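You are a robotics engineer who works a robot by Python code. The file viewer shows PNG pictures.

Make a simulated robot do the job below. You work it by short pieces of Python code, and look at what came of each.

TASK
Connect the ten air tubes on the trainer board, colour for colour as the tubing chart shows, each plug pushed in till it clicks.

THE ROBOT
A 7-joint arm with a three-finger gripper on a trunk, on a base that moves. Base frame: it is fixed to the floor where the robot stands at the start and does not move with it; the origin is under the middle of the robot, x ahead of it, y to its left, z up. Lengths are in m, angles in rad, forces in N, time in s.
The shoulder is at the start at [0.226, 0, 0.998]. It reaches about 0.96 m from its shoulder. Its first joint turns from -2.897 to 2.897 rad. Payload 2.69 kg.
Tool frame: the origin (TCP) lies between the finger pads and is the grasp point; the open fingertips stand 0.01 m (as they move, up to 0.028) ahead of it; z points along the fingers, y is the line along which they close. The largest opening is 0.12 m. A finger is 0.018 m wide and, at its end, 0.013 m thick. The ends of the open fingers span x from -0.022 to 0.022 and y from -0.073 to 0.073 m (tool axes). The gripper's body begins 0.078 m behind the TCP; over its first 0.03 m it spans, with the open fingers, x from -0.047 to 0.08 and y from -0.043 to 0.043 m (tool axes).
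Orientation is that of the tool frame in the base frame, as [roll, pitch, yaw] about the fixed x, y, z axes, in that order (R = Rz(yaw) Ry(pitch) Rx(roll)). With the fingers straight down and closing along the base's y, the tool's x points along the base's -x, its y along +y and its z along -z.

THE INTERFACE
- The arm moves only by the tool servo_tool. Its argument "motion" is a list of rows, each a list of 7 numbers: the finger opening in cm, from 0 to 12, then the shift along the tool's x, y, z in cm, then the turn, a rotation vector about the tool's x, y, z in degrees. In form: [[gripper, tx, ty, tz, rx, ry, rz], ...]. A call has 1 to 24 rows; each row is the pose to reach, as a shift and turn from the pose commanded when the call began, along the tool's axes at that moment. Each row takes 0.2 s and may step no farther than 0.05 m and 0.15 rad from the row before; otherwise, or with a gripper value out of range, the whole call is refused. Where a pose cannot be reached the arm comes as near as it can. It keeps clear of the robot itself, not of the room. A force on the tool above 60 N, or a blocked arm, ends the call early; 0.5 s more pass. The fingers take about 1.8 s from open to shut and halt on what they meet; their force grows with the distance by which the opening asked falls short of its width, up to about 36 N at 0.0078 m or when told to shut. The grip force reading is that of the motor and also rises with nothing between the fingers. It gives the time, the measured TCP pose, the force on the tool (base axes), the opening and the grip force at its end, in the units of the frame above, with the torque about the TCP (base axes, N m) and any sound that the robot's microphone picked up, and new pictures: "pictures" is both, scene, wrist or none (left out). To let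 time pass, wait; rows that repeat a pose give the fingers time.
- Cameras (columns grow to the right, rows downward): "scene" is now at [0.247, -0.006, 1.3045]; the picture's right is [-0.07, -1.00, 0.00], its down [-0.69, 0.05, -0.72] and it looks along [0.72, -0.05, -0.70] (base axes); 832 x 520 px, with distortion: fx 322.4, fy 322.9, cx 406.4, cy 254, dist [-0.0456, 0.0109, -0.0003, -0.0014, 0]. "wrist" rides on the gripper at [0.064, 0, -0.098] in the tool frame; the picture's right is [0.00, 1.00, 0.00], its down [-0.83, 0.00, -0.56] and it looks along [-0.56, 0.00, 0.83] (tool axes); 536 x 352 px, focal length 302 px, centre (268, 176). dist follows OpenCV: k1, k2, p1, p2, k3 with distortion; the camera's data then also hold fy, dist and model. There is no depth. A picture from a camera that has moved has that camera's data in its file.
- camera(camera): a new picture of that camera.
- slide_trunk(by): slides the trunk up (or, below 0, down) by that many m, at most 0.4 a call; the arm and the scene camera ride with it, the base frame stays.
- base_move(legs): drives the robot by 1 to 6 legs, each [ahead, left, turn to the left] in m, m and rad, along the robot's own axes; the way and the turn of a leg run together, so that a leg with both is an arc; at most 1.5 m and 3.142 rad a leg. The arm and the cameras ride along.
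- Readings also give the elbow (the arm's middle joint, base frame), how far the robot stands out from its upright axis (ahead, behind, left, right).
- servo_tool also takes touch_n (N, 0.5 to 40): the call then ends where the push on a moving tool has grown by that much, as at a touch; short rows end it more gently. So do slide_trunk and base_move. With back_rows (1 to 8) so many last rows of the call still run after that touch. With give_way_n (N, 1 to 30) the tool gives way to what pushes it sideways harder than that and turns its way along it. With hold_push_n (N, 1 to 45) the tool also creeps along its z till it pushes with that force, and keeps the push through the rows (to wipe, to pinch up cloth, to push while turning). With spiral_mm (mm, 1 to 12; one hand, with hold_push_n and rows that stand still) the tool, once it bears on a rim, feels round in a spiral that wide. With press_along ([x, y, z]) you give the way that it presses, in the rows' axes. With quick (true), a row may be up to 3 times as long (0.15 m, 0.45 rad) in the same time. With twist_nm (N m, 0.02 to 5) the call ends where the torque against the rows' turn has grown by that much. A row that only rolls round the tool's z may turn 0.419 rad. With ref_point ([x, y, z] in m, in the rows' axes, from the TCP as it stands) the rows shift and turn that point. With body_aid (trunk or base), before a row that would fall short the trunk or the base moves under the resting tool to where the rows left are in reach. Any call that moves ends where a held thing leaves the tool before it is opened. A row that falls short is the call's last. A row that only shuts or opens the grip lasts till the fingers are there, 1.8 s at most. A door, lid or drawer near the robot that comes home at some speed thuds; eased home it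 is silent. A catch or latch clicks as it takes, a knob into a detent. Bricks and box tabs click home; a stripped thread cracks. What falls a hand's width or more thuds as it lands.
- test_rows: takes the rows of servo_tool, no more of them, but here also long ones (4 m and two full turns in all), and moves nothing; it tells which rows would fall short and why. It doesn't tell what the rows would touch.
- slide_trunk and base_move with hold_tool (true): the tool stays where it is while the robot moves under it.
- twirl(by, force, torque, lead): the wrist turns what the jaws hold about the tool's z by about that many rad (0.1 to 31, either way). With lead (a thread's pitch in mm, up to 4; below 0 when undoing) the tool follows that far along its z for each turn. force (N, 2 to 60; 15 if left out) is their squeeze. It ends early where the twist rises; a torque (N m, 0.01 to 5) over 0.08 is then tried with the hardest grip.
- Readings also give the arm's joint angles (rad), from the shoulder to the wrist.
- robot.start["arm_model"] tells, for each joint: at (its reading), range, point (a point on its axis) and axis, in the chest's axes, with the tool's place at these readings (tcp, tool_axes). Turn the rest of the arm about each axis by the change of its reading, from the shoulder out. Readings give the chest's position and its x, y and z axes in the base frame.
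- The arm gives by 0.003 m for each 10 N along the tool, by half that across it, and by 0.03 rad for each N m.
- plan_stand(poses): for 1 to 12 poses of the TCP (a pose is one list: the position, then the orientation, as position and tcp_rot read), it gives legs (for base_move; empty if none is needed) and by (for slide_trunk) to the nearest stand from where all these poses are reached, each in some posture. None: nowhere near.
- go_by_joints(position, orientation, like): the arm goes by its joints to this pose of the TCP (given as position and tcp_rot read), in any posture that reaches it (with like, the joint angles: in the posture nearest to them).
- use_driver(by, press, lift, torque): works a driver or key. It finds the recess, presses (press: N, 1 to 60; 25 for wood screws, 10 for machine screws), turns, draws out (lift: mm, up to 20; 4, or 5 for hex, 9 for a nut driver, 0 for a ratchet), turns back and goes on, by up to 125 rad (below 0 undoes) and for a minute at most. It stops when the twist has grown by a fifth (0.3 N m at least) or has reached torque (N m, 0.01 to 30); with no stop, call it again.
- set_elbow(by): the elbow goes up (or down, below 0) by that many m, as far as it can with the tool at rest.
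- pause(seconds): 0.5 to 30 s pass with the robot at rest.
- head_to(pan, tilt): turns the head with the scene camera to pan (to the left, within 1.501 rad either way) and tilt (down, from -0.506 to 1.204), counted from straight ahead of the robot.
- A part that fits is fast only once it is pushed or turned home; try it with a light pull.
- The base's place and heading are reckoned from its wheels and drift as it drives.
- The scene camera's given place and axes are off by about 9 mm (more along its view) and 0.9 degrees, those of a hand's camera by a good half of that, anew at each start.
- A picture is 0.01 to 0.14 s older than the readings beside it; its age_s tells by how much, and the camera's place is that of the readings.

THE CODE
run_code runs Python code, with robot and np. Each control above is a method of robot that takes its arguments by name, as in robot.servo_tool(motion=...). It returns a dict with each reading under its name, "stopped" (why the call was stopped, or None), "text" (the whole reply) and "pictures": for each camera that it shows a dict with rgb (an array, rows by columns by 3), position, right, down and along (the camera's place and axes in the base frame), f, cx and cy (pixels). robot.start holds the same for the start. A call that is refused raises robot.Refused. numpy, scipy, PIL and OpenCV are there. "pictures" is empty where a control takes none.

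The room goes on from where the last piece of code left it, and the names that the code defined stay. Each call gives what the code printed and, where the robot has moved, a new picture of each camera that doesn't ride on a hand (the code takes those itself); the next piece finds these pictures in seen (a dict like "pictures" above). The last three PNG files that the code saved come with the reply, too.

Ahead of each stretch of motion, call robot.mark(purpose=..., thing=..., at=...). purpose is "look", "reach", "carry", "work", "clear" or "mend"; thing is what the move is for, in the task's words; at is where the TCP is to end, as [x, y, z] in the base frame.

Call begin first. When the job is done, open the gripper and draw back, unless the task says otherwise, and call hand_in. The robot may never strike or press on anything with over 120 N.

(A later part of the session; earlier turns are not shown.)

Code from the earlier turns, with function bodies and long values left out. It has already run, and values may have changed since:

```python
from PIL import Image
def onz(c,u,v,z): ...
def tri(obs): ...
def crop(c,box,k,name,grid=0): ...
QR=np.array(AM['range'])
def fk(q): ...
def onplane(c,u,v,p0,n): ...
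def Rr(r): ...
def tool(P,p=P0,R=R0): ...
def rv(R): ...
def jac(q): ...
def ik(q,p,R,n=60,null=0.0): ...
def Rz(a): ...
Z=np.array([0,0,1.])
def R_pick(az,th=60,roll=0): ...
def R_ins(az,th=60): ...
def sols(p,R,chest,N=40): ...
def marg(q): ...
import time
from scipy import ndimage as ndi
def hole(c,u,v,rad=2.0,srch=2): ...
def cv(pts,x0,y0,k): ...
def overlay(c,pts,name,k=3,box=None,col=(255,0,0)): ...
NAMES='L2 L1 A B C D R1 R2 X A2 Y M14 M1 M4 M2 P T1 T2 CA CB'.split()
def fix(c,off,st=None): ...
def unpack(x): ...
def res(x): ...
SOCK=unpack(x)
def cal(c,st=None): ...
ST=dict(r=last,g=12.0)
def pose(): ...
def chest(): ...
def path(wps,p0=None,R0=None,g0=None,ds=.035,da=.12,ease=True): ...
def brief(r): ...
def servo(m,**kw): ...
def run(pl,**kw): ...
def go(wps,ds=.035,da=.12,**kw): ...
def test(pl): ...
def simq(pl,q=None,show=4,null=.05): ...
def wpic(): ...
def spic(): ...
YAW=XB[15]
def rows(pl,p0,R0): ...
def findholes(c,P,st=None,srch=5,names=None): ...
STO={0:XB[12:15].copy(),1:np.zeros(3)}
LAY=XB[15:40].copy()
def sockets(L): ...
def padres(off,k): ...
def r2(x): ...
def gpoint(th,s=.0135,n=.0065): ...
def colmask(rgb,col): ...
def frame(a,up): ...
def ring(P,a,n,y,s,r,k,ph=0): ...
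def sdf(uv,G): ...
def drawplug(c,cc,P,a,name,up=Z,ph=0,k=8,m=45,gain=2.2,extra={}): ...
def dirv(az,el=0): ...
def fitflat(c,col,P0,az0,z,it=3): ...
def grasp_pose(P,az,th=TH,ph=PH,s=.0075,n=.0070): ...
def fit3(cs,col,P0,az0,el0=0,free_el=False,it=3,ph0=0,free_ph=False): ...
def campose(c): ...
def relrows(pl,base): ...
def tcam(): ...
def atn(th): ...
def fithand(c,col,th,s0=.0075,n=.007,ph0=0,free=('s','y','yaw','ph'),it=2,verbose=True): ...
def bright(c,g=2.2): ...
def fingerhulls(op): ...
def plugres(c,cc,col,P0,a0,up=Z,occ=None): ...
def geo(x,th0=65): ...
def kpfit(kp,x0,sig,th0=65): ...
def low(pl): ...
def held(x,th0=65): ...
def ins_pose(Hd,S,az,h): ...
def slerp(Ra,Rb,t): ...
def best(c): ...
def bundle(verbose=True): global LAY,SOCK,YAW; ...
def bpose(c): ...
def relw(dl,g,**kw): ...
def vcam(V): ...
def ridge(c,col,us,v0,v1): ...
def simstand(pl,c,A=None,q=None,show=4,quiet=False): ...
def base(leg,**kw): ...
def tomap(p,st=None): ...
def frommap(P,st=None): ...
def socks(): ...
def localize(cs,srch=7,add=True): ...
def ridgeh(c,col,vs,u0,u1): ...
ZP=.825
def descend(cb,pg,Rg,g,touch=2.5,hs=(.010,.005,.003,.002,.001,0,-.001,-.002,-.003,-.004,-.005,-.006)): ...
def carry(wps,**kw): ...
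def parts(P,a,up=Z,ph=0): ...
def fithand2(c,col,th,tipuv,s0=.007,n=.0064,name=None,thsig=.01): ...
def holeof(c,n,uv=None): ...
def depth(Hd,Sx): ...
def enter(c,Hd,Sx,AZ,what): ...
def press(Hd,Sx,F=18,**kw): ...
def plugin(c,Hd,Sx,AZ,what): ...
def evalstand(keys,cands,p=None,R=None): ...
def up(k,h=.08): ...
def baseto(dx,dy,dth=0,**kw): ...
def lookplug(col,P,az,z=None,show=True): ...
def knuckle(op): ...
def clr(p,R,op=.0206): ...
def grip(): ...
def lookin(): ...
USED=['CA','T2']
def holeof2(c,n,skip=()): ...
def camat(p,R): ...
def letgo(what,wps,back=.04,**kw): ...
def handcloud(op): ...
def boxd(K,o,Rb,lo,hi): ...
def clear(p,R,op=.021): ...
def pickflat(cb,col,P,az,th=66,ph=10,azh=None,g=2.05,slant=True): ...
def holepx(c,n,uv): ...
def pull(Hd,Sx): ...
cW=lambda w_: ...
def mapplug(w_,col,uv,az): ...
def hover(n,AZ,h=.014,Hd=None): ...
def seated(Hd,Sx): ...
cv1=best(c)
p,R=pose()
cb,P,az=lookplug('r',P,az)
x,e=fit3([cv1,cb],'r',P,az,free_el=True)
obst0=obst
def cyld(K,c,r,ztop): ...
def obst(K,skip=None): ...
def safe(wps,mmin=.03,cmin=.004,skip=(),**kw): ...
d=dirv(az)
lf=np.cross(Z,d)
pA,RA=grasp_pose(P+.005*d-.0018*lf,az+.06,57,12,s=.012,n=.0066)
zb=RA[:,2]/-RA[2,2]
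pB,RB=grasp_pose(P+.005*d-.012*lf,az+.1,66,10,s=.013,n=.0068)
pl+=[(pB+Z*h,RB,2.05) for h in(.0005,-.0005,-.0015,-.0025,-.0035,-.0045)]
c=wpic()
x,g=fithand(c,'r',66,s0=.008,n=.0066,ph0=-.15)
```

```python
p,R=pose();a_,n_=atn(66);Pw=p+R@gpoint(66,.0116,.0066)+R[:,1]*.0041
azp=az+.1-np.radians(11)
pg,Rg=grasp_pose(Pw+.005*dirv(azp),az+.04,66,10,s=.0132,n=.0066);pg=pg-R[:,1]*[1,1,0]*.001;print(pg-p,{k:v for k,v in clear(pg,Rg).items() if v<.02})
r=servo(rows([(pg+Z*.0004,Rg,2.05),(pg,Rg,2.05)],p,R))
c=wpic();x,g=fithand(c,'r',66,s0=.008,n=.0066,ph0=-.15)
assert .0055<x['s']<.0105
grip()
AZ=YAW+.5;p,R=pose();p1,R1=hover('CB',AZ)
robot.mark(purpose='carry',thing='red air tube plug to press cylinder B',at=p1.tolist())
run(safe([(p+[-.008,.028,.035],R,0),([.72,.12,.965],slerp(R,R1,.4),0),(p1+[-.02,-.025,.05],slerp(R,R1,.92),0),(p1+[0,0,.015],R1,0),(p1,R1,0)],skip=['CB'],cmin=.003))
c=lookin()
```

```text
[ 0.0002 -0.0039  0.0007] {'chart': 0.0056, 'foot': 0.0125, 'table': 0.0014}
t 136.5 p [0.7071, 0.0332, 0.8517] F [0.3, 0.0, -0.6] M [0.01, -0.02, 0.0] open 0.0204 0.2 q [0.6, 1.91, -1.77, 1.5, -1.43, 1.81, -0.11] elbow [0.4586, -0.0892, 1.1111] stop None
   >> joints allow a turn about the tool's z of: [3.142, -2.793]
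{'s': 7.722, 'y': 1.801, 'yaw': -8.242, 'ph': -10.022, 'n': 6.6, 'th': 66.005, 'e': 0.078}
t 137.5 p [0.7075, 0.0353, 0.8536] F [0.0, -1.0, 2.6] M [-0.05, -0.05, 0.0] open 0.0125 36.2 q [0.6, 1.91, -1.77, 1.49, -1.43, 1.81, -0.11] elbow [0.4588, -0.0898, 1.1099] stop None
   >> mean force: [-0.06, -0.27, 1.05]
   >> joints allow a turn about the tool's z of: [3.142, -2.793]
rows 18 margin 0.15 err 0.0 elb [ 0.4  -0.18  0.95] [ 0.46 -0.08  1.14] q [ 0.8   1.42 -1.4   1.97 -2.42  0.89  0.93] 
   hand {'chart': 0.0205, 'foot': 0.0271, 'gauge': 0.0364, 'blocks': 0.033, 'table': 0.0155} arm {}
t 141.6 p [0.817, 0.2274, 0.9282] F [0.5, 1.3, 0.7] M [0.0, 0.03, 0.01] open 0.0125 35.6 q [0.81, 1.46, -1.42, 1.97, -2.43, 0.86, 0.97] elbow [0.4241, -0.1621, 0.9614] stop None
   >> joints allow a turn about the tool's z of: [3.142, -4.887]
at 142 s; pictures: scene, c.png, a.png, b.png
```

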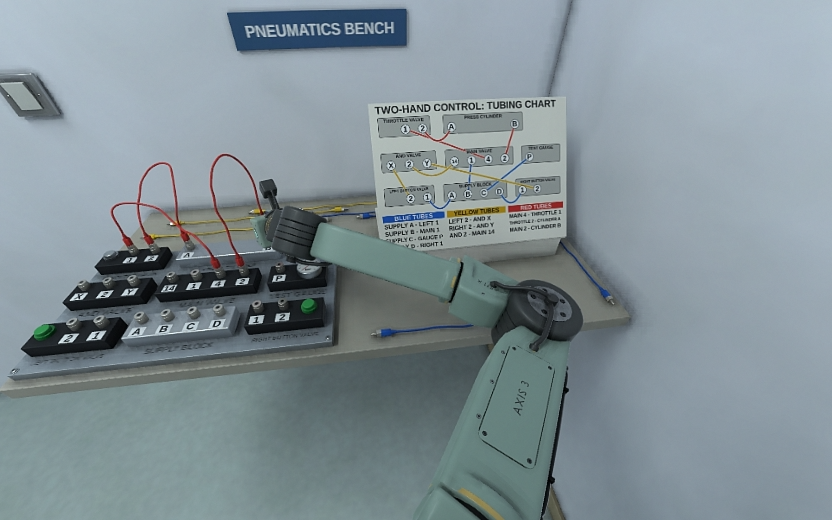

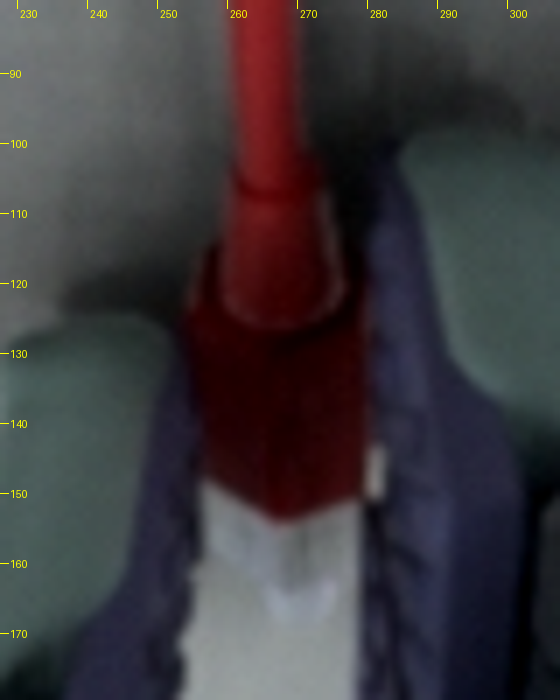

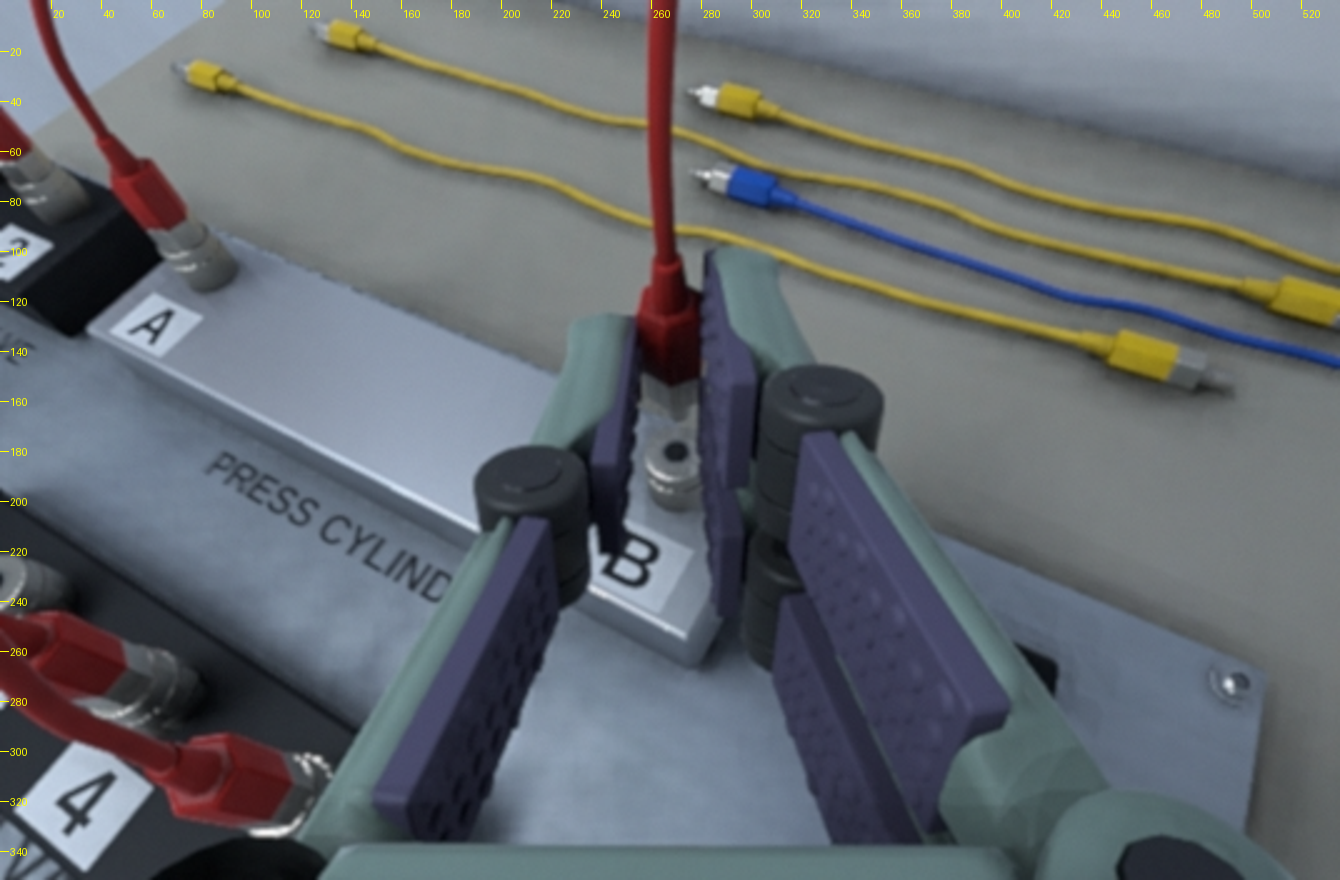

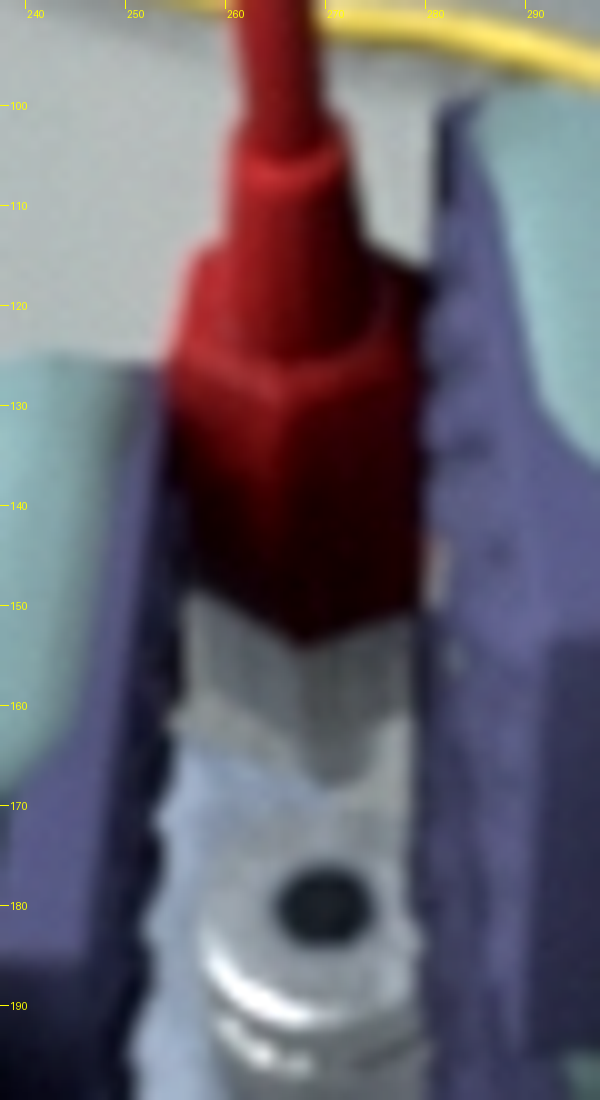

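```python
Hd=fithand2(c,'r',66,(270.5,168.3));Sx=holeof(c,'CB')
ok=plugin(c,Hd,Sx,AZ,'red air tube plug into press cylinder B')
print(ok and seated(Hd,Sx))
```

```text
{'s': 7.54, 'y': -0.11, 'yaw': 3.24, 'ph': -19.8, 'n': 6.4, 'th': 66.02} tipres [ 0.  -0.1]
hole [269.5 180.5] map [270.1 179.9] d [-0.0005  0.0002  0.    ]
t 144.4 p [0.8162, 0.2281, 0.908] F [0.5, 0.2, -0.2] M [0.0, -0.02, -0.01] open 0.0125 36.6 q [0.81, 1.42, -1.45, 1.98, -2.49, 0.87, 0.97] elbow [0.4239, -0.1621, 0.9451] stop stopped in row 12: the force on the tool changed by as much as was asked; the commanded pose now lies on the row's line, as far along as the tool got
   >> joints allow a turn about the tool's z of: [3.142, -5.061]
   >> stopped in row 12: the force on the tool changed by as much as was asked; the commanded pose now lies on the row's line, as far along as the tool got
tip [ 0.0008 -0.0013 -0.0053]
t 145.7 p [0.8147, 0.2281, 0.9008] F [2.5, 1.8, 14.7] M [0.17, -0.37, -0.03] open 0.0125 35.4 q [0.82, 1.39, -1.46, 1.98, -2.54, 0.85, 0.98] elbow [0.4196, -0.1607, 0.9355] stop None
   >> mean force: [1.24, 0.57, 9.65]
   >> joints allow a turn about the tool's z of: [3.142, -4.887]
   >> heard: snap
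tip [-0.     -0.001  -0.0119]
t 146.6 p [0.8154, 0.2291, 0.902] F [-0.1, -0.6, -7.0] M [-0.08, 0.18, 0.03] open 0.0125 35.9 q [0.81, 1.41, -1.45, 1.98, -2.48, 0.87, 0.96] elbow [0.4234, -0.1595, 0.9401] stop None
   >> mean force: [0.12, 0.03, -4.49]
   >> joints allow a turn about the tool's z of: [3.142, -5.061]
tip [-0.0003 -0.0003 -0.0115]
seat -0.0115 pull -4.49
True
at 147 s; pictures: scene, c.png
```

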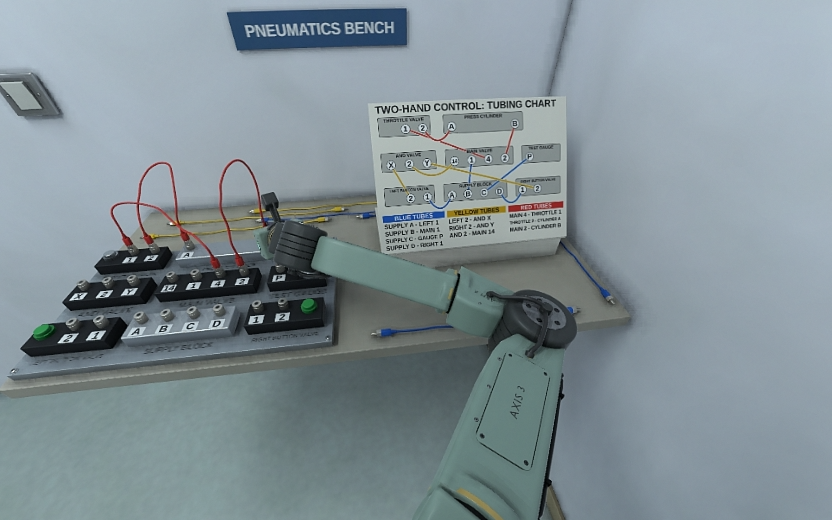

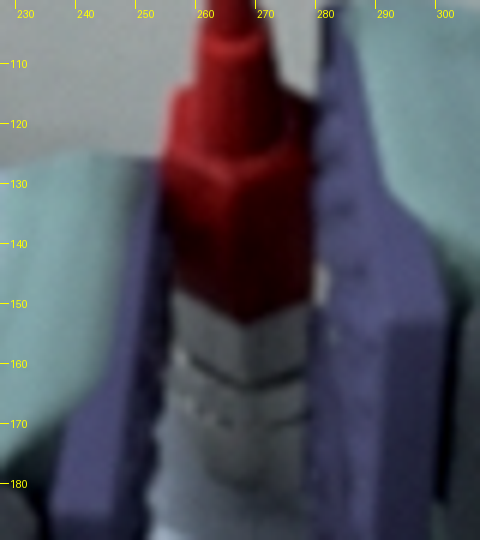

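```python
USED.append('CB');ST['skip']=()
LOG=[]
run0=run
def run(pl,**kw):
    q=np.array(ST['r']['joint angles']);c_=chest();r=run0(pl,**kw);LOG.append((pl,q,c_,np.array(r['joint angles'])));return r
def plan(segs,verbose=True):
    """segs: list of ('base',dx,dy) or ('arm',waypoints); nothing moves"""
    p,R=pose();c0,A0=chest();c0=c0.copy();q=np.array(ST['r']['joint angles']);out=[]
    for sg in segs:
        if sg[0]=='base': d=np.array([sg[1],sg[2],0]);pl=[(p+d*t,R,2) for t in(.33,.66,1)];cs=[c0+d*t for t in(.33,.66,1)];Qs=[q]*3;m,E=marg(q),0;c0=c0+d
        else:
            pl=path([(w[0],w[1],2) for w in sg[1]],p,R,2,ds=.04,da=.13);m,E,Qs=simstand(pl,c0,A0,q,quiet=True);cs=[c0]*len(pl)
        p,R=pl[-1][:2];q=Qs[-1];arm=[];el=[]
        for qq,cc in zip(Qs,cs):
            J=fk(qq)[2]@A0.T+cc;el.append(J[3]);arm+=[J[1]+(J[3]-J[1])*t for t in(.5,.75,1)]+[J[3]+(J[5]-J[3])*t for t in(.2,.4,.6,.8)]
        am={k:round(float(v)-.06,3) for k,v in obst(np.array(arm)).items()};hm={k:round(float(v),3) for k,v in obst(np.vstack([p_+handcloud(.02)@R_.T for p_,R_,g in pl])).items()}
        Qs=np.array(Qs);mj=int(np.minimum(Qs-QR[:,0],QR[:,1]-Qs).min(0).argmin())+1;el=np.array(el)
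        print(' ',sg[0],'m',round(m,2),'j',mj,'E',round(E,4),'q',q.round(2),'elb',el[-1].round(2),'zmin',el[:,2].min().round(2),'hand',{k:v for k,v in hm.items() if v<.02},'arm',{k:v for k,v in am.items() if v<.06})
p,R=pose();S=socks()
kY=grasp_pose(frommap([.9614,.1391,ZP]),-1.627,66,10);kA=hover('A2',YAW+.5);Rl=R_ins(.45,66)
kT=(np.array([.535,.58,.785]),R_ins(.3,60))
for b1,b2 in [((.13,.10),(-.18,0)),((.16,.14),(-.22,-.04)),((.13,.18),(-.2,-.05))]:
    print(b1,b2)
    plan([('arm',[(p+[-.035,-.016,.022],R),([.74,.06-b1[1]*.5,1.0],slerp(R,kY[1],.45))]),('base',*b1),('arm',[up(kY,.1),up(kY,.02)]),
      ('arm',[up(kY,.06),([.93,.10,1.05],slerp(kY[1],Rl,.45)),([.88,.07,1.19],Rl)]),('base',*b2),
      ('arm',[([.54,.2,1.18],Rl),([.48,.5,1.12],Rl),([.50,.59,1.0],Rl),([.66,.56,.96],kA[1]),kA]),('arm',[([.62,.48,.97],kA[1]),([.49,.54,.88],kT[1]),kT])])
```

```text
(0.13, 0.1) (-0.18, 0)
  arm m 0.37 j 2 E 0.0 q [ 1.11  1.79 -1.22  1.75 -1.43  1.33 -0.26] elb [ 0.33 -0.22  1.09] zmin 0.94 hand {'chart': 0.011, 'blocks': 0.016, 'plugs': 0.007} arm {}
  base m 0.37 j 2 E 0 q [ 1.11  1.79 -1.22  1.75 -1.43  1.33 -0.26] elb [ 0.46 -0.12  1.09] zmin 1.09 hand {'chart': 0.013} arm {}
  arm m 0.23 j 2 E 0.0 q [ 0.47  1.83 -1.71  1.2  -1.71  1.68 -0.85] elb [0.62 0.04 1.08] zmin 1.08 hand {} arm {}
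  arm m 0.25 j 2 E 0.0 q [ 1.17  1.65 -0.85  1.69 -1.47  1.12  0.09] elb [ 0.44 -0.14  1.05] zmin 1.05 hand {} arm {}
  base m 0.52 j 2 E 0 q [ 1.17  1.65 -0.85  1.69 -1.47  1.12  0.09] elb [ 0.26 -0.14  1.05] zmin 1.05 hand {} arm {}
  arm m 0.0 j 2 E 0.0 q [ 0.32  1.69 -1.59  1.83 -2.57  1.02  1.45] elb [0.46 0.09 1.04] zmin 1.04 hand {'sock': 0.019} arm {}
  arm m 0.16 j 4 E 0.0 q [-0.02  1.69 -1.91  2.14 -2.66  1.58  1.98] elb [0.48 0.21 1.03] zmin 1.03 hand {'table': 0.009} arm {}
(0.16, 0.14) (-0.22, -0.04)
  arm m 0.38 j 2 E 0.0 q [ 1.14  1.78 -1.22  1.73 -1.42  1.33 -0.31] elb [ 0.33 -0.22  1.09] zmin 0.94 hand {'chart': 0.006, 'blocks': 0.016, 'plugs': 0.007} arm {}
  base m 0.38 j 2 E 0 q [ 1.14  1.78 -1.22  1.73 -1.42  1.33 -0.31] elb [ 0.49 -0.08  1.09] zmin 1.09 hand {'chart': 0.002} arm {}
  arm m 0.22 j 2 E 0.0 q [ 0.62  1.85 -1.68  1.37 -1.7   1.68 -0.83] elb [0.62 0.04 1.09] zmin 1.09 hand {} arm {}
  arm m 0.25 j 2 E 0.0 q [ 1.27  1.63 -0.82  1.71 -1.39  1.15  0.01] elb [ 0.44 -0.11  1.04] zmin 1.04 hand {} arm {}
  base m 0.54 j 2 E 0 q [ 1.27  1.63 -0.82  1.71 -1.39  1.15  0.01] elb [ 0.22 -0.15  1.04] zmin 1.04 hand {} arm {}
  arm m 0.01 j 2 E 0.0 q [ 0.32  1.68 -1.59  1.79 -2.57  1.    1.43] elb [0.45 0.09 1.04] zmin 1.04 hand {'sock': 0.019} arm {}
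  arm m 0.18 j 4 E 0.0 q [-0.01  1.68 -1.9   2.12 -2.67  1.56  1.95] elb [0.47 0.2  1.02] zmin 1.02 hand {'table': 0.009} arm {}
(0.13, 0.18) (-0.2, -0.05)
  arm m 0.39 j 2 E 0.0 q [ 1.16  1.78 -1.22  1.71 -1.41  1.33 -0.36] elb [ 0.32 -0.23  1.08] zmin 0.94 hand {'chart': 0.005, 'blocks': 0.016, 'plugs': 0.007} arm {}
  base m 0.39 j 2 E 0 q [ 1.16  1.78 -1.22  1.71 -1.41  1.33 -0.36] elb [ 0.45 -0.05  1.08] zmin 1.08 hand {'chart': 0.001} arm {}
  arm m 0.24 j 2 E 0.0 q [ 0.6   1.82 -1.69  1.2  -1.74  1.64 -0.97] elb [0.6  0.08 1.08] zmin 1.08 hand {} arm {}
  arm m 0.27 j 2 E 0.0 q [ 1.23  1.64 -0.85  1.54 -1.35  1.15 -0.13] elb [ 0.42 -0.07  1.05] zmin 1.05 hand {} arm {}
  base m 0.52 j 2 E 0 q [ 1.23  1.64 -0.85  1.54 -1.35  1.15 -0.13] elb [ 0.22 -0.12  1.05] zmin 1.05 hand {} arm {}
  arm m 0.02 j 2 E 0.0 q [ 0.39  1.67 -1.58  1.81 -2.56  0.96  1.39] elb [0.44 0.1  1.03] zmin 1.03 hand {'sock': 0.019} arm {}
  arm m 0.13 j 4 E 0.0 q [ 0.09  1.66 -1.89  2.18 -2.71  1.54  1.92] elb [0.46 0.2  1.02] zmin 1.02 hand {'table': 0.009} arm {}
at 147 s; pictures: none, as the robot has not moved
```

```python
from scipy.optimize import brentq
from scipy.spatial import cKDTree
ARCH={}
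def arch(a,b,L):
    A_,B_=SOCK[a]+Z*.036,SOCK[b]+Z*.036;t=np.linspace(0,1,50)[:,None];u=(B_-A_)/np.linalg.norm(B_-A_);bul=max(0,.16-np.linalg.norm(B_-A_))*.5
    f=lambda h:(1-t)**3*A_+3*(1-t)**2*t*(A_+Z*h-u*bul)+3*(1-t)*t*t*(B_+Z*h+u*bul)+t**3*B_
    ARCH[a+'-'+b]=f(brentq(lambda h:np.linalg.norm(np.diff(f(h),axis=0),axis=1).sum()-L,0,.5))
arch('T2','CA',.355);arch('T1','M4',.355);arch('CB','M2',.355);print({k:v[:,2].max().round(3) for k,v in ARCH.items()})
def archd(pl):
    K=np.vstack([p_+handcloud(.02)@R_.T for p_,R_,g in pl]);st=STO[ST['stand']];K=K+np.r_[st[:2],0];T=cKDTree(K)
    return {k:round(float(T.query(v)[0].min()),3) for k,v in ARCH.items()}
p,R=pose();Rm=slerp(R,kY[1],.18)
pl=letgo('red air tube plug in press cylinder B',[([.745,.075,1.0],Rm,2.0)],skip=['CB']);print(archd(pl))
robot.mark(purpose='reach',thing='yellow air tube behind the board, right plug',at=kY[0].tolist())
run(pl)
r=baseto(.13,.09);c=wpic();L=localize([c,r['pictures']['scene']]);crop(c,(0,0,536,352),2,'c.png',20)
```

```text
{'T2-CA': np.float64(1.071), 'T1-M4': np.float64(1.016), 'CB-M2': np.float64(1.065)}
rows 8 margin 0.38 err 0.0 elb [ 0.32 -0.24  0.94] [ 0.42 -0.17  1.04] q [ 1.17  1.67 -1.23  2.   -1.66  0.98  0.27] 
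   hand {'gauge': 0.0203, 'blocks': 0.0146, 'sock': 0.0289, 'plugs': 0.0367} arm {}
t 147.4 p [0.8162, 0.2283, 0.9029] F [0.0, -0.3, 0.3] M [-0.03, 0.03, -0.01] open 0.0231 0.1 q [0.81, 1.41, -1.46, 1.98, -2.5, 0.87, 0.96] elbow [0.4246, -0.1582, 0.9418] stop None
   >> joints allow a turn about the tool's z of: [3.142, -5.061]
{'T2-CA': 0.162, 'T1-M4': 0.087, 'CB-M2': 0.013}
t 149.5 p [0.7459, 0.0746, 0.9996] F [1.0, 0.4, -0.4] M [-0.01, 0.03, 0.0] open 0.0213 0.1 q [1.18, 1.7, -1.25, 2.0, -1.64, 0.95, 0.26] elbow [0.3143, -0.2341, 1.0559] stop None
   >> joints allow a turn about the tool's z of: [2.793, -3.142]
t 151.1 p [0.8741, 0.1645, 0.9982] F [0.5, 0.1, 0.5] M [0.03, 0.01, 0.01] open 0.0213 0.0 q [1.18, 1.7, -1.25, 2.0, -1.64, 0.95, 0.27] elbow [0.4432, -0.1441, 1.0523] stop None
[0.0704, 0.1976, -0.059] [0.1981, 0.1873, 0.9957]
stand 4 [0.0007 0.0037 0.0025] n [['L2', 'L1', 'A', 'B', 'C', 'D', 'R1', 'R2', 'X', 'A2', 'Y', 'M14', 'M1', 'P']] rms 0.08 max 0.2
at 151 s; pictures: scene, c.png
```

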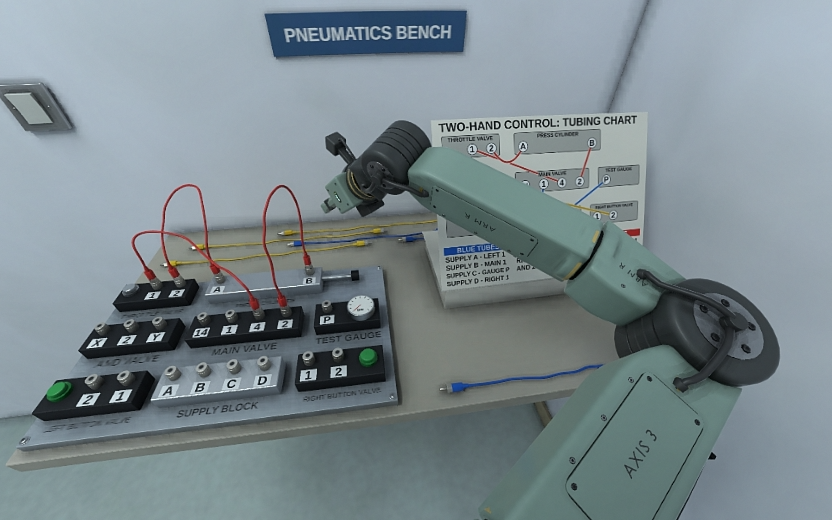

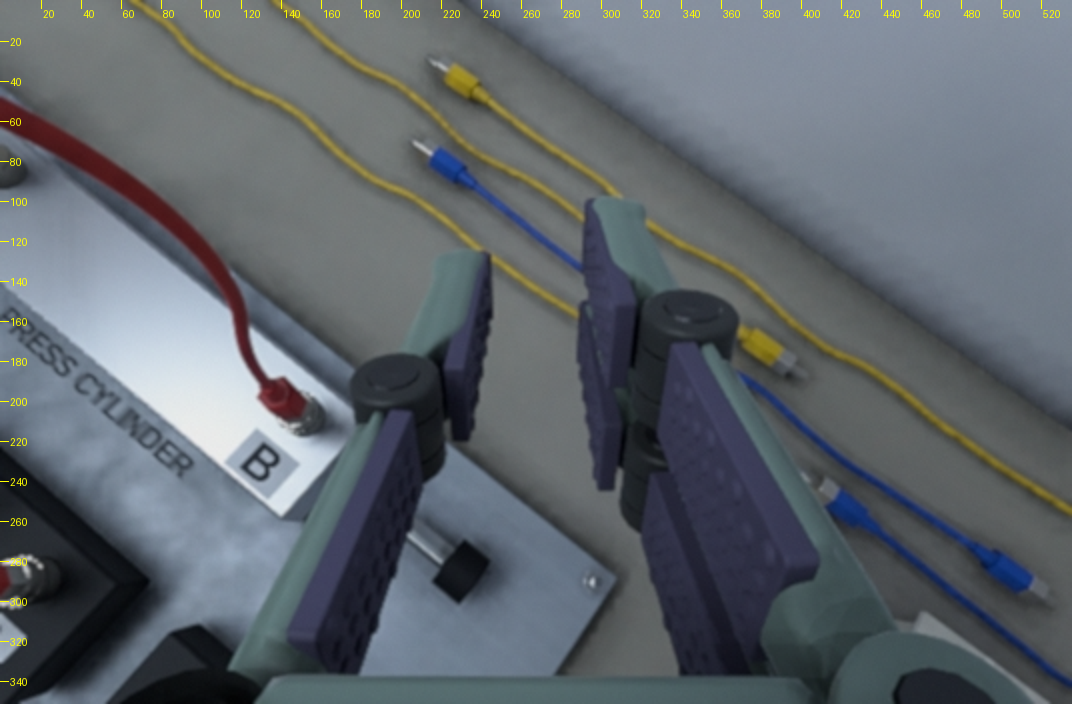

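```python
P=frommap([.9614,.1391,ZP]);az=-1.627
pg,Rg=grasp_pose(P,az,66,10,s=.008,n=.0068);p,R=pose();ST['skip']=()
pl=safe([([.945,.125,.99],slerp(R,Rg,.6),2.0),(pg+[0,0,.065],Rg,1.95),(pg+[0,0,.022],Rg,1.95)]);print(archd(pl))
run(pl);cb,P,az=lookplug('y',P,az)
B_=ridgeh(cb,'b',range(20,100,15),290,360);print([((onz(cal(cb),*b,.821)-P)@np.array([dirv(az),np.cross(Z,dirv(az))]).T).round(4) for b in B_])
```

```text
rows 16 margin 0.25 err 0.0 elb [ 0.45 -0.14  1.06] [0.62 0.04 1.12] q [ 0.45  1.84 -1.71  1.2  -1.7   1.69 -0.84] 
   hand {'table': 0.0226} arm {'chart': 0.072}
{'T2-CA': 0.142, 'T1-M4': 0.163, 'CB-M2': 0.051}
t 154.8 p [0.9565, 0.1349, 0.8757] F [0.8, 0.3, 0.5] M [0.01, 0.01, -0.01] open 0.0204 0.0 q [0.44, 1.88, -1.78, 1.19, -1.63, 1.64, -0.84] elbow [0.6126, 0.0441, 1.1018] stop None
   >> joints allow a turn about the tool's z of: [3.84, -2.094]
plug [0.9593 0.1324 0.825 ] -1.643 e 0.062
[array([-0.0331,  0.023 ]), array([-0.0262,  0.0224]), array([-0.0187,  0.0218]), array([-0.0102,  0.0226]), array([-0.0007,  0.0249]), array([0.0098, 0.0261])]
at 155 s; pictures: scene, a.png, b.png
```

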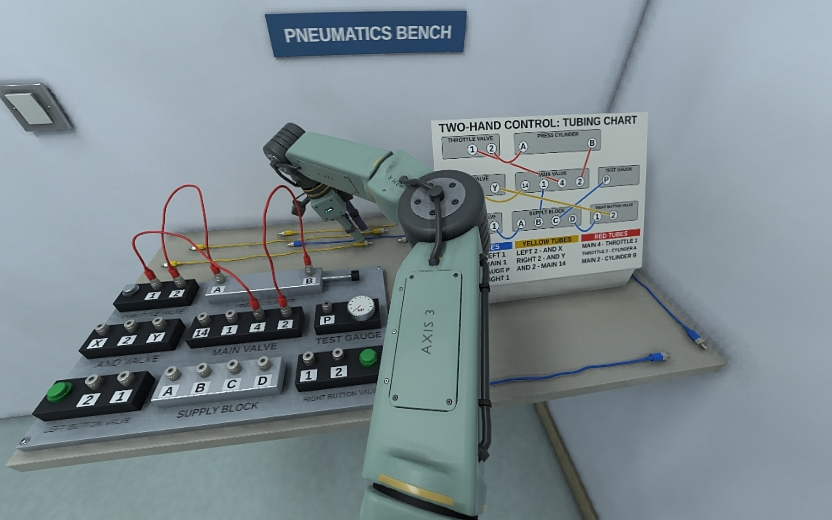

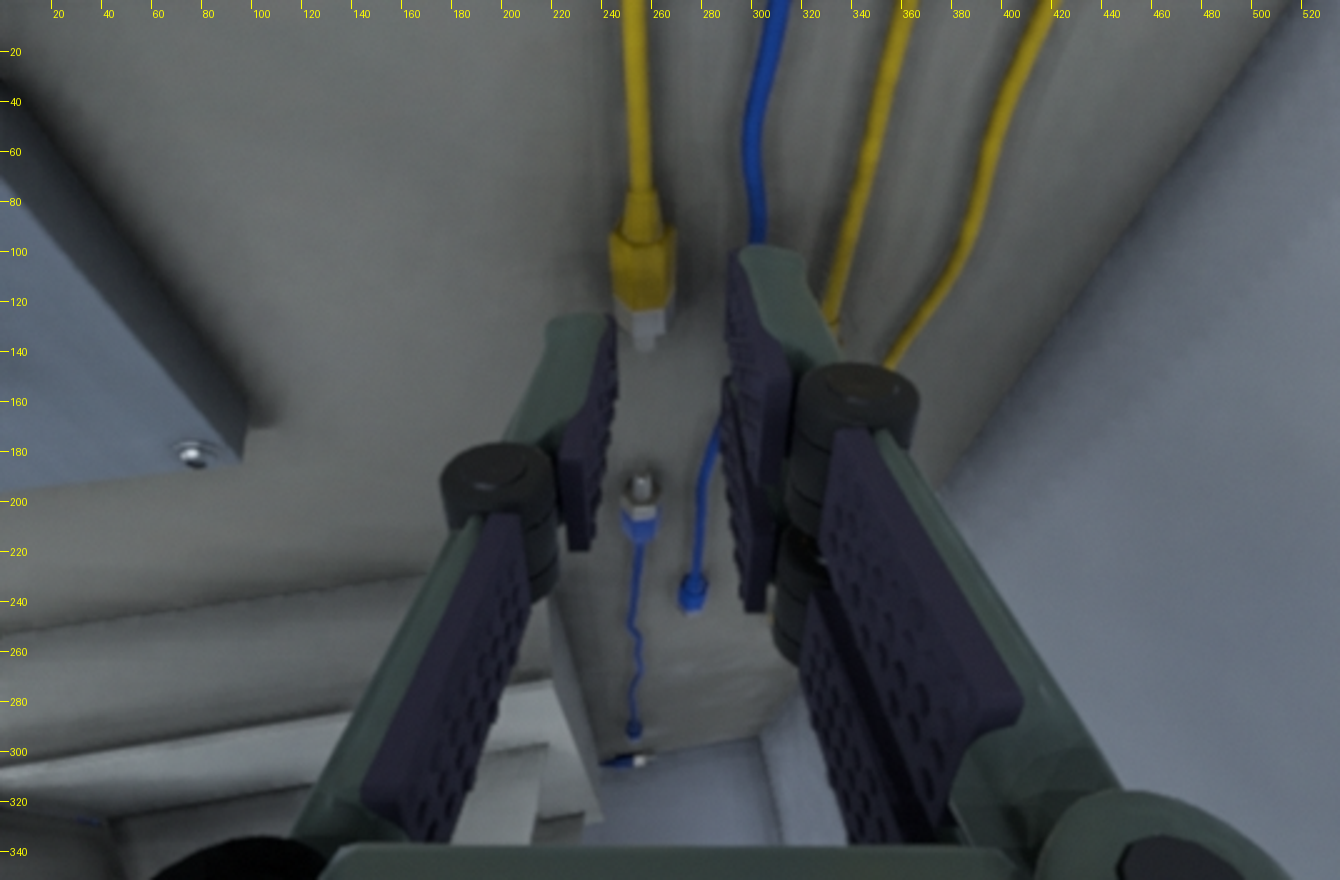

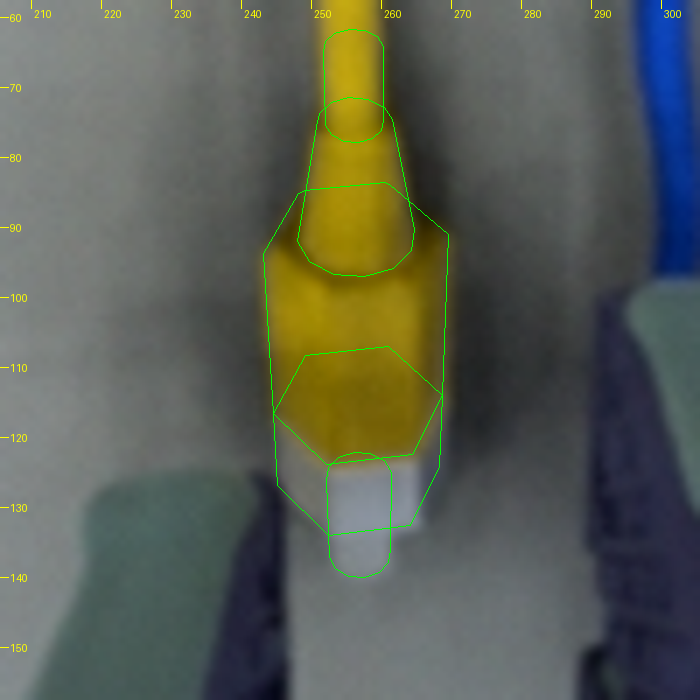

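```python
pickflat(cb,'y',P-.0012*np.cross(Z,dirv(az)),az,slant=False,g=1.95)
p,R=pose();Rl=R_ins(.45,66)
robot.mark(purpose='carry',thing='yellow air tube plug to AND valve 2',at=hover('A2',YAW+.5)[0].tolist())
pl=safe([(p+[0,0,.06],R,0),([.945,.10,1.04],slerp(R,Rl,.4),0),([.92,.07,1.19],slerp(R,Rl,.9),0),([.86,.06,1.21],Rl,0)]);print(archd(pl));test(pl)
run(pl)
c=wpic();crop(c,(0,0,536,352),2,'a.png',20)
```

```text
t 157.1 p [0.9524, 0.132, 0.8519] F [-1.3, 0.1, 0.1] M [-0.02, 0.0, -0.01] open 0.0204 0.0 q [0.45, 1.86, -1.8, 1.23, -1.64, 1.62, -0.8] elbow [0.6176, 0.0371, 1.0905] stop stopped in row 8: the force on the tool changed by as much as was asked; the commanded pose now lies on the row's line, as far along as the tool got
   >> joints allow a turn about the tool's z of: [3.84, -2.094]
   >> stopped in row 8: the force on the tool changed by as much as was asked; the commanded pose now lies on the row's line, as far along as the tool got
touch dz -0.0004
{'s': 7.309, 'y': 1.156, 'yaw': -1.015, 'ph': -15.925, 'n': 6.6, 'th': 66.005, 'e': 0.111}
t 158.1 p [0.9524, 0.132, 0.8518] F [-0.2, -0.7, -0.6] M [0.01, 0.0, -0.01] open 0.0135 35.7 q [0.45, 1.86, -1.8, 1.23, -1.64, 1.62, -0.8] elbow [0.6176, 0.0371, 1.0905] stop None
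   >> mean force: [0.11, 0.04, 0.08]
   >> joints allow a turn about the tool's z of: [3.84, -2.094]
rows 19 margin 0.21 err 0.0 elb [ 0.43 -0.15  1.06] [0.61 0.04 1.13] q [ 1.2   1.68 -0.81  1.7  -1.43  1.15  0.11] 
   hand {'table': 0.0179} arm {}
{'T2-CA': 0.142, 'T1-M4': 0.161, 'CB-M2': 0.047}
every row is in reach
t 162.4 p [0.8609, 0.0598, 1.2101] F [-0.2, 0.3, -0.5] M [0.02, 0.02, 0.04] open 0.0123 35.7 q [1.26, 1.75, -0.88, 1.7, -1.34, 1.06, 0.08] elbow [0.4101, -0.1496, 1.0826] stop None
   >> joints allow a turn about the tool's z of: [2.618, -3.142]
at 162 s; pictures: scene, c.png, a.png
```

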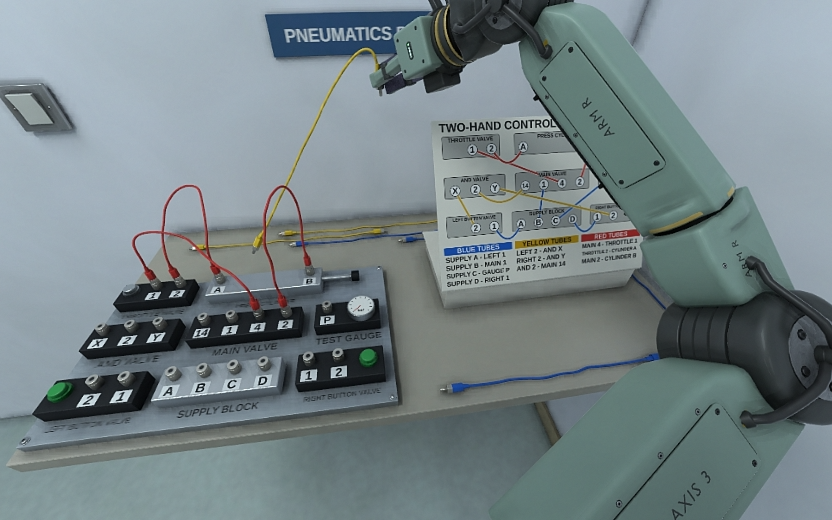

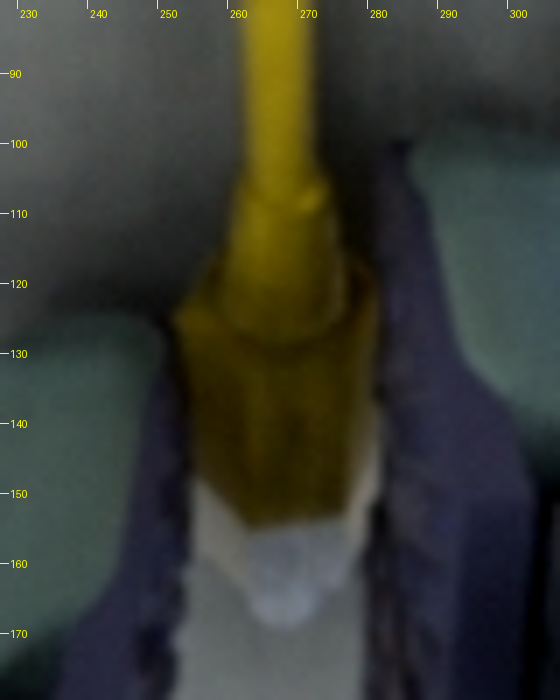

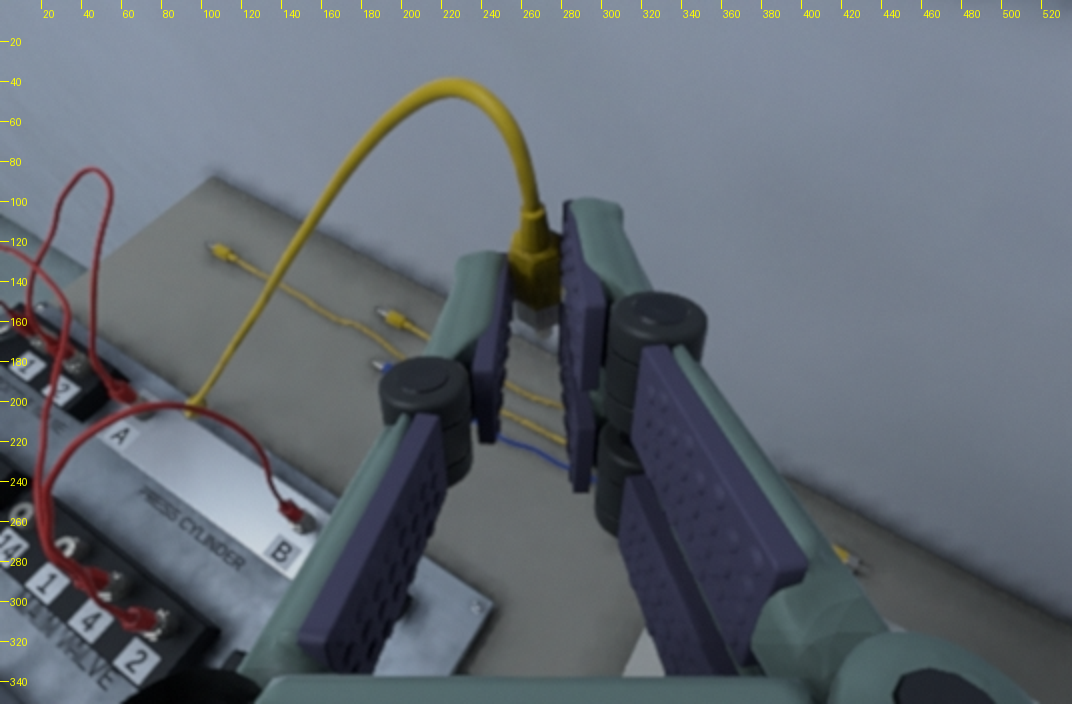

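```python
sc=spic();cb=best(c);cs,cw=cal(sc),cal(cb)
print('tail',tri([(cs,258.5,239),(cw,97,200.5)]))
from skimage.morphology import skeletonize
```

```text
tail (array([0.8693, 0.3223, 0.9414]), [0.0015, 0.0015])
Traceback (most recent call last):
  File "code78", line 4, in <module>
    from skimage.morphology import skeletonize
ModuleNotFoundError: No module named 'skimage'
at 166 s; pictures: none, as the robot has not moved
```

```python
crop(sc,(200,30,420,330),4,'a.png',20);crop(cb,(0,60,200,330),4,'b.png',20)
```

```text
at 166 s; pictures: a.png, b.png
```

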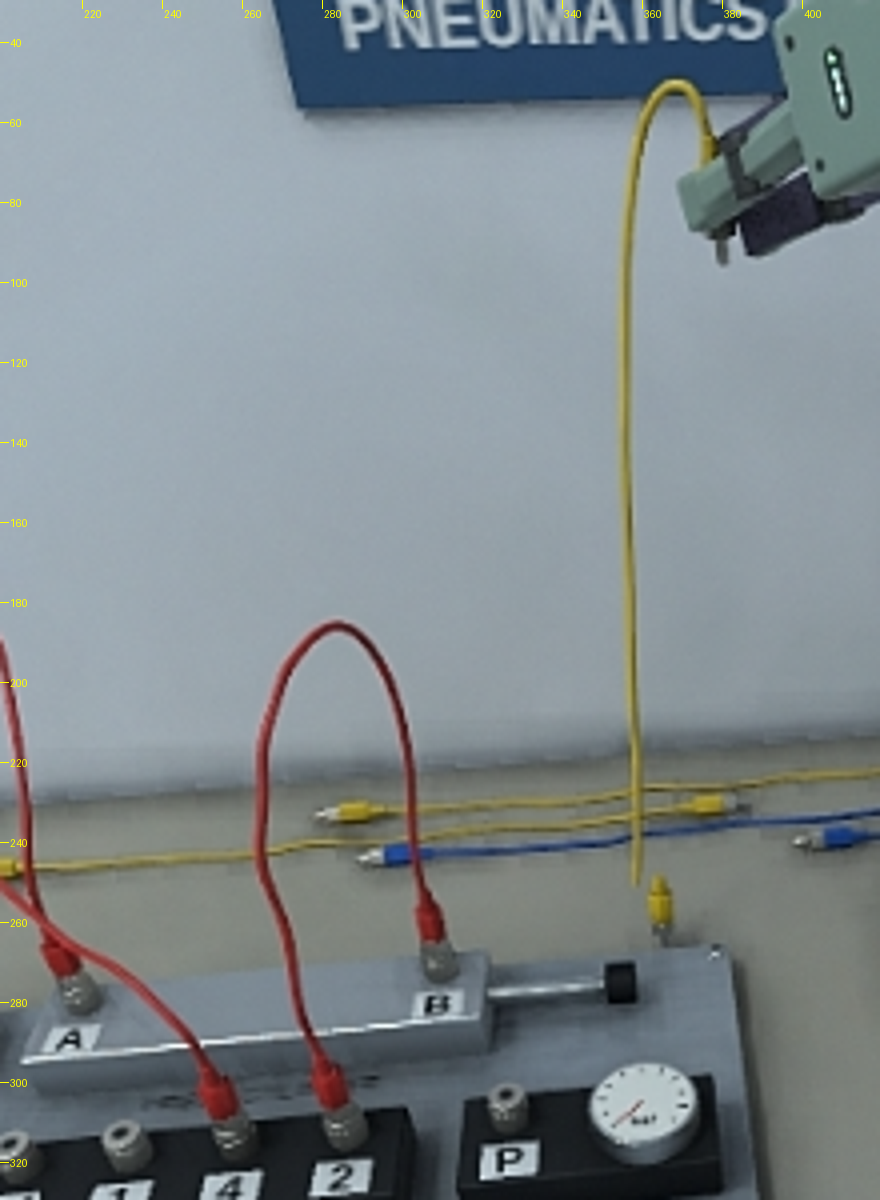

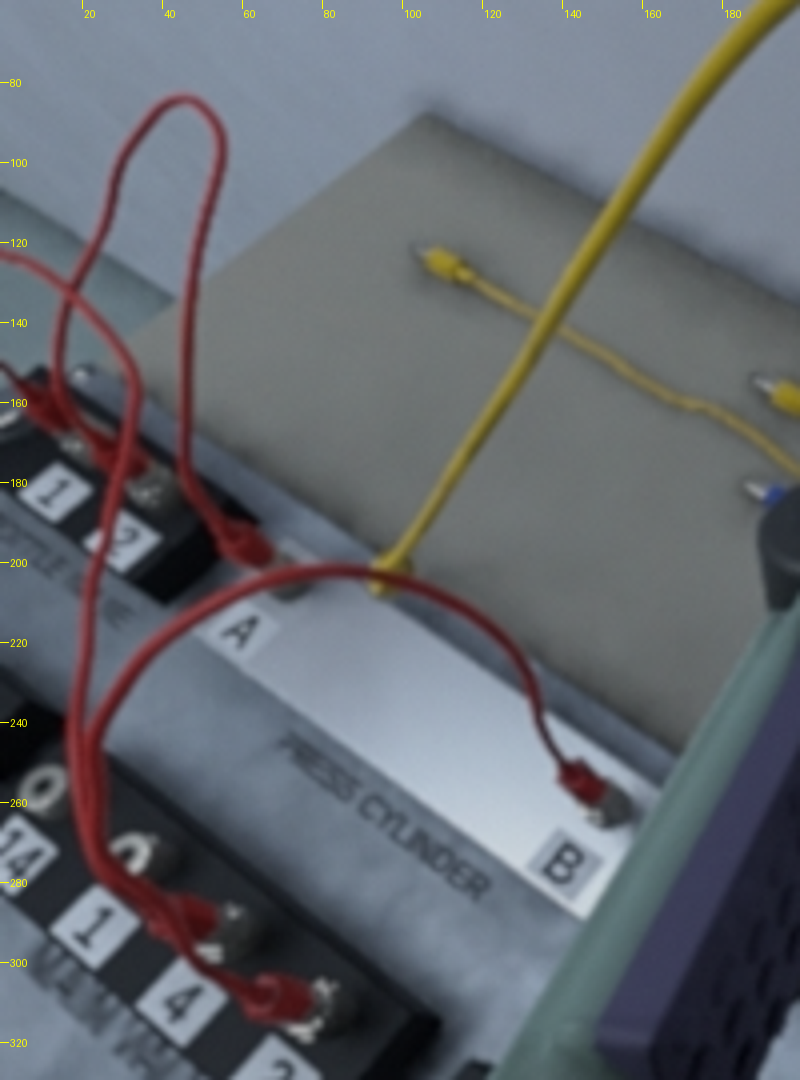

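```python
def blob(c,col,box,k=2):
    f=c['rgb'].astype(float);m=colmask(c['rgb'],col)/(f.max(2)+12)>.42
    if col=='y': m&=f[...,1]>.6*f[...,0]
    m=ndi.binary_opening(m,np.ones((k+1,k+1)));sub=np.zeros_like(m);sub[box[1]:box[3],box[0]:box[2]]=1;lab,n=ndi.label(m&sub)
    return sorted([(int((lab==i).sum()),)+tuple(np.round(ndi.center_of_mass(lab==i)[::-1],1).tolist()) for i in range(1,n+1)],reverse=True)
ims=[]
for i in range(6):
    r_=robot.camera(camera='scene');s_=r_['pictures']['scene'];ims.append(crop(s_,(300,200,430,300),2,'x.png'));print(r_.get('clock'),blob(s_,'y',(300,238,430,300)));time.sleep(.15)
im=Image.new('RGB',(260*6,200));[im.paste(a,(260*i,0)) for i,a in enumerate(ims)];im.save('x.png')
c=wpic();crop(c,(0,0,536,352),2,'a.png',20)
```

```text
None [(44, 364.0, 251.7)]
None [(49, 346.0, 253.2)]
None [(43, 370.1, 244.6)]
None [(19, 394.1, 239.4)]
None [(40, 379.0, 246.1)]
None [(52, 351.4, 253.2)]
at 172 s; pictures: x.png, a.png
```

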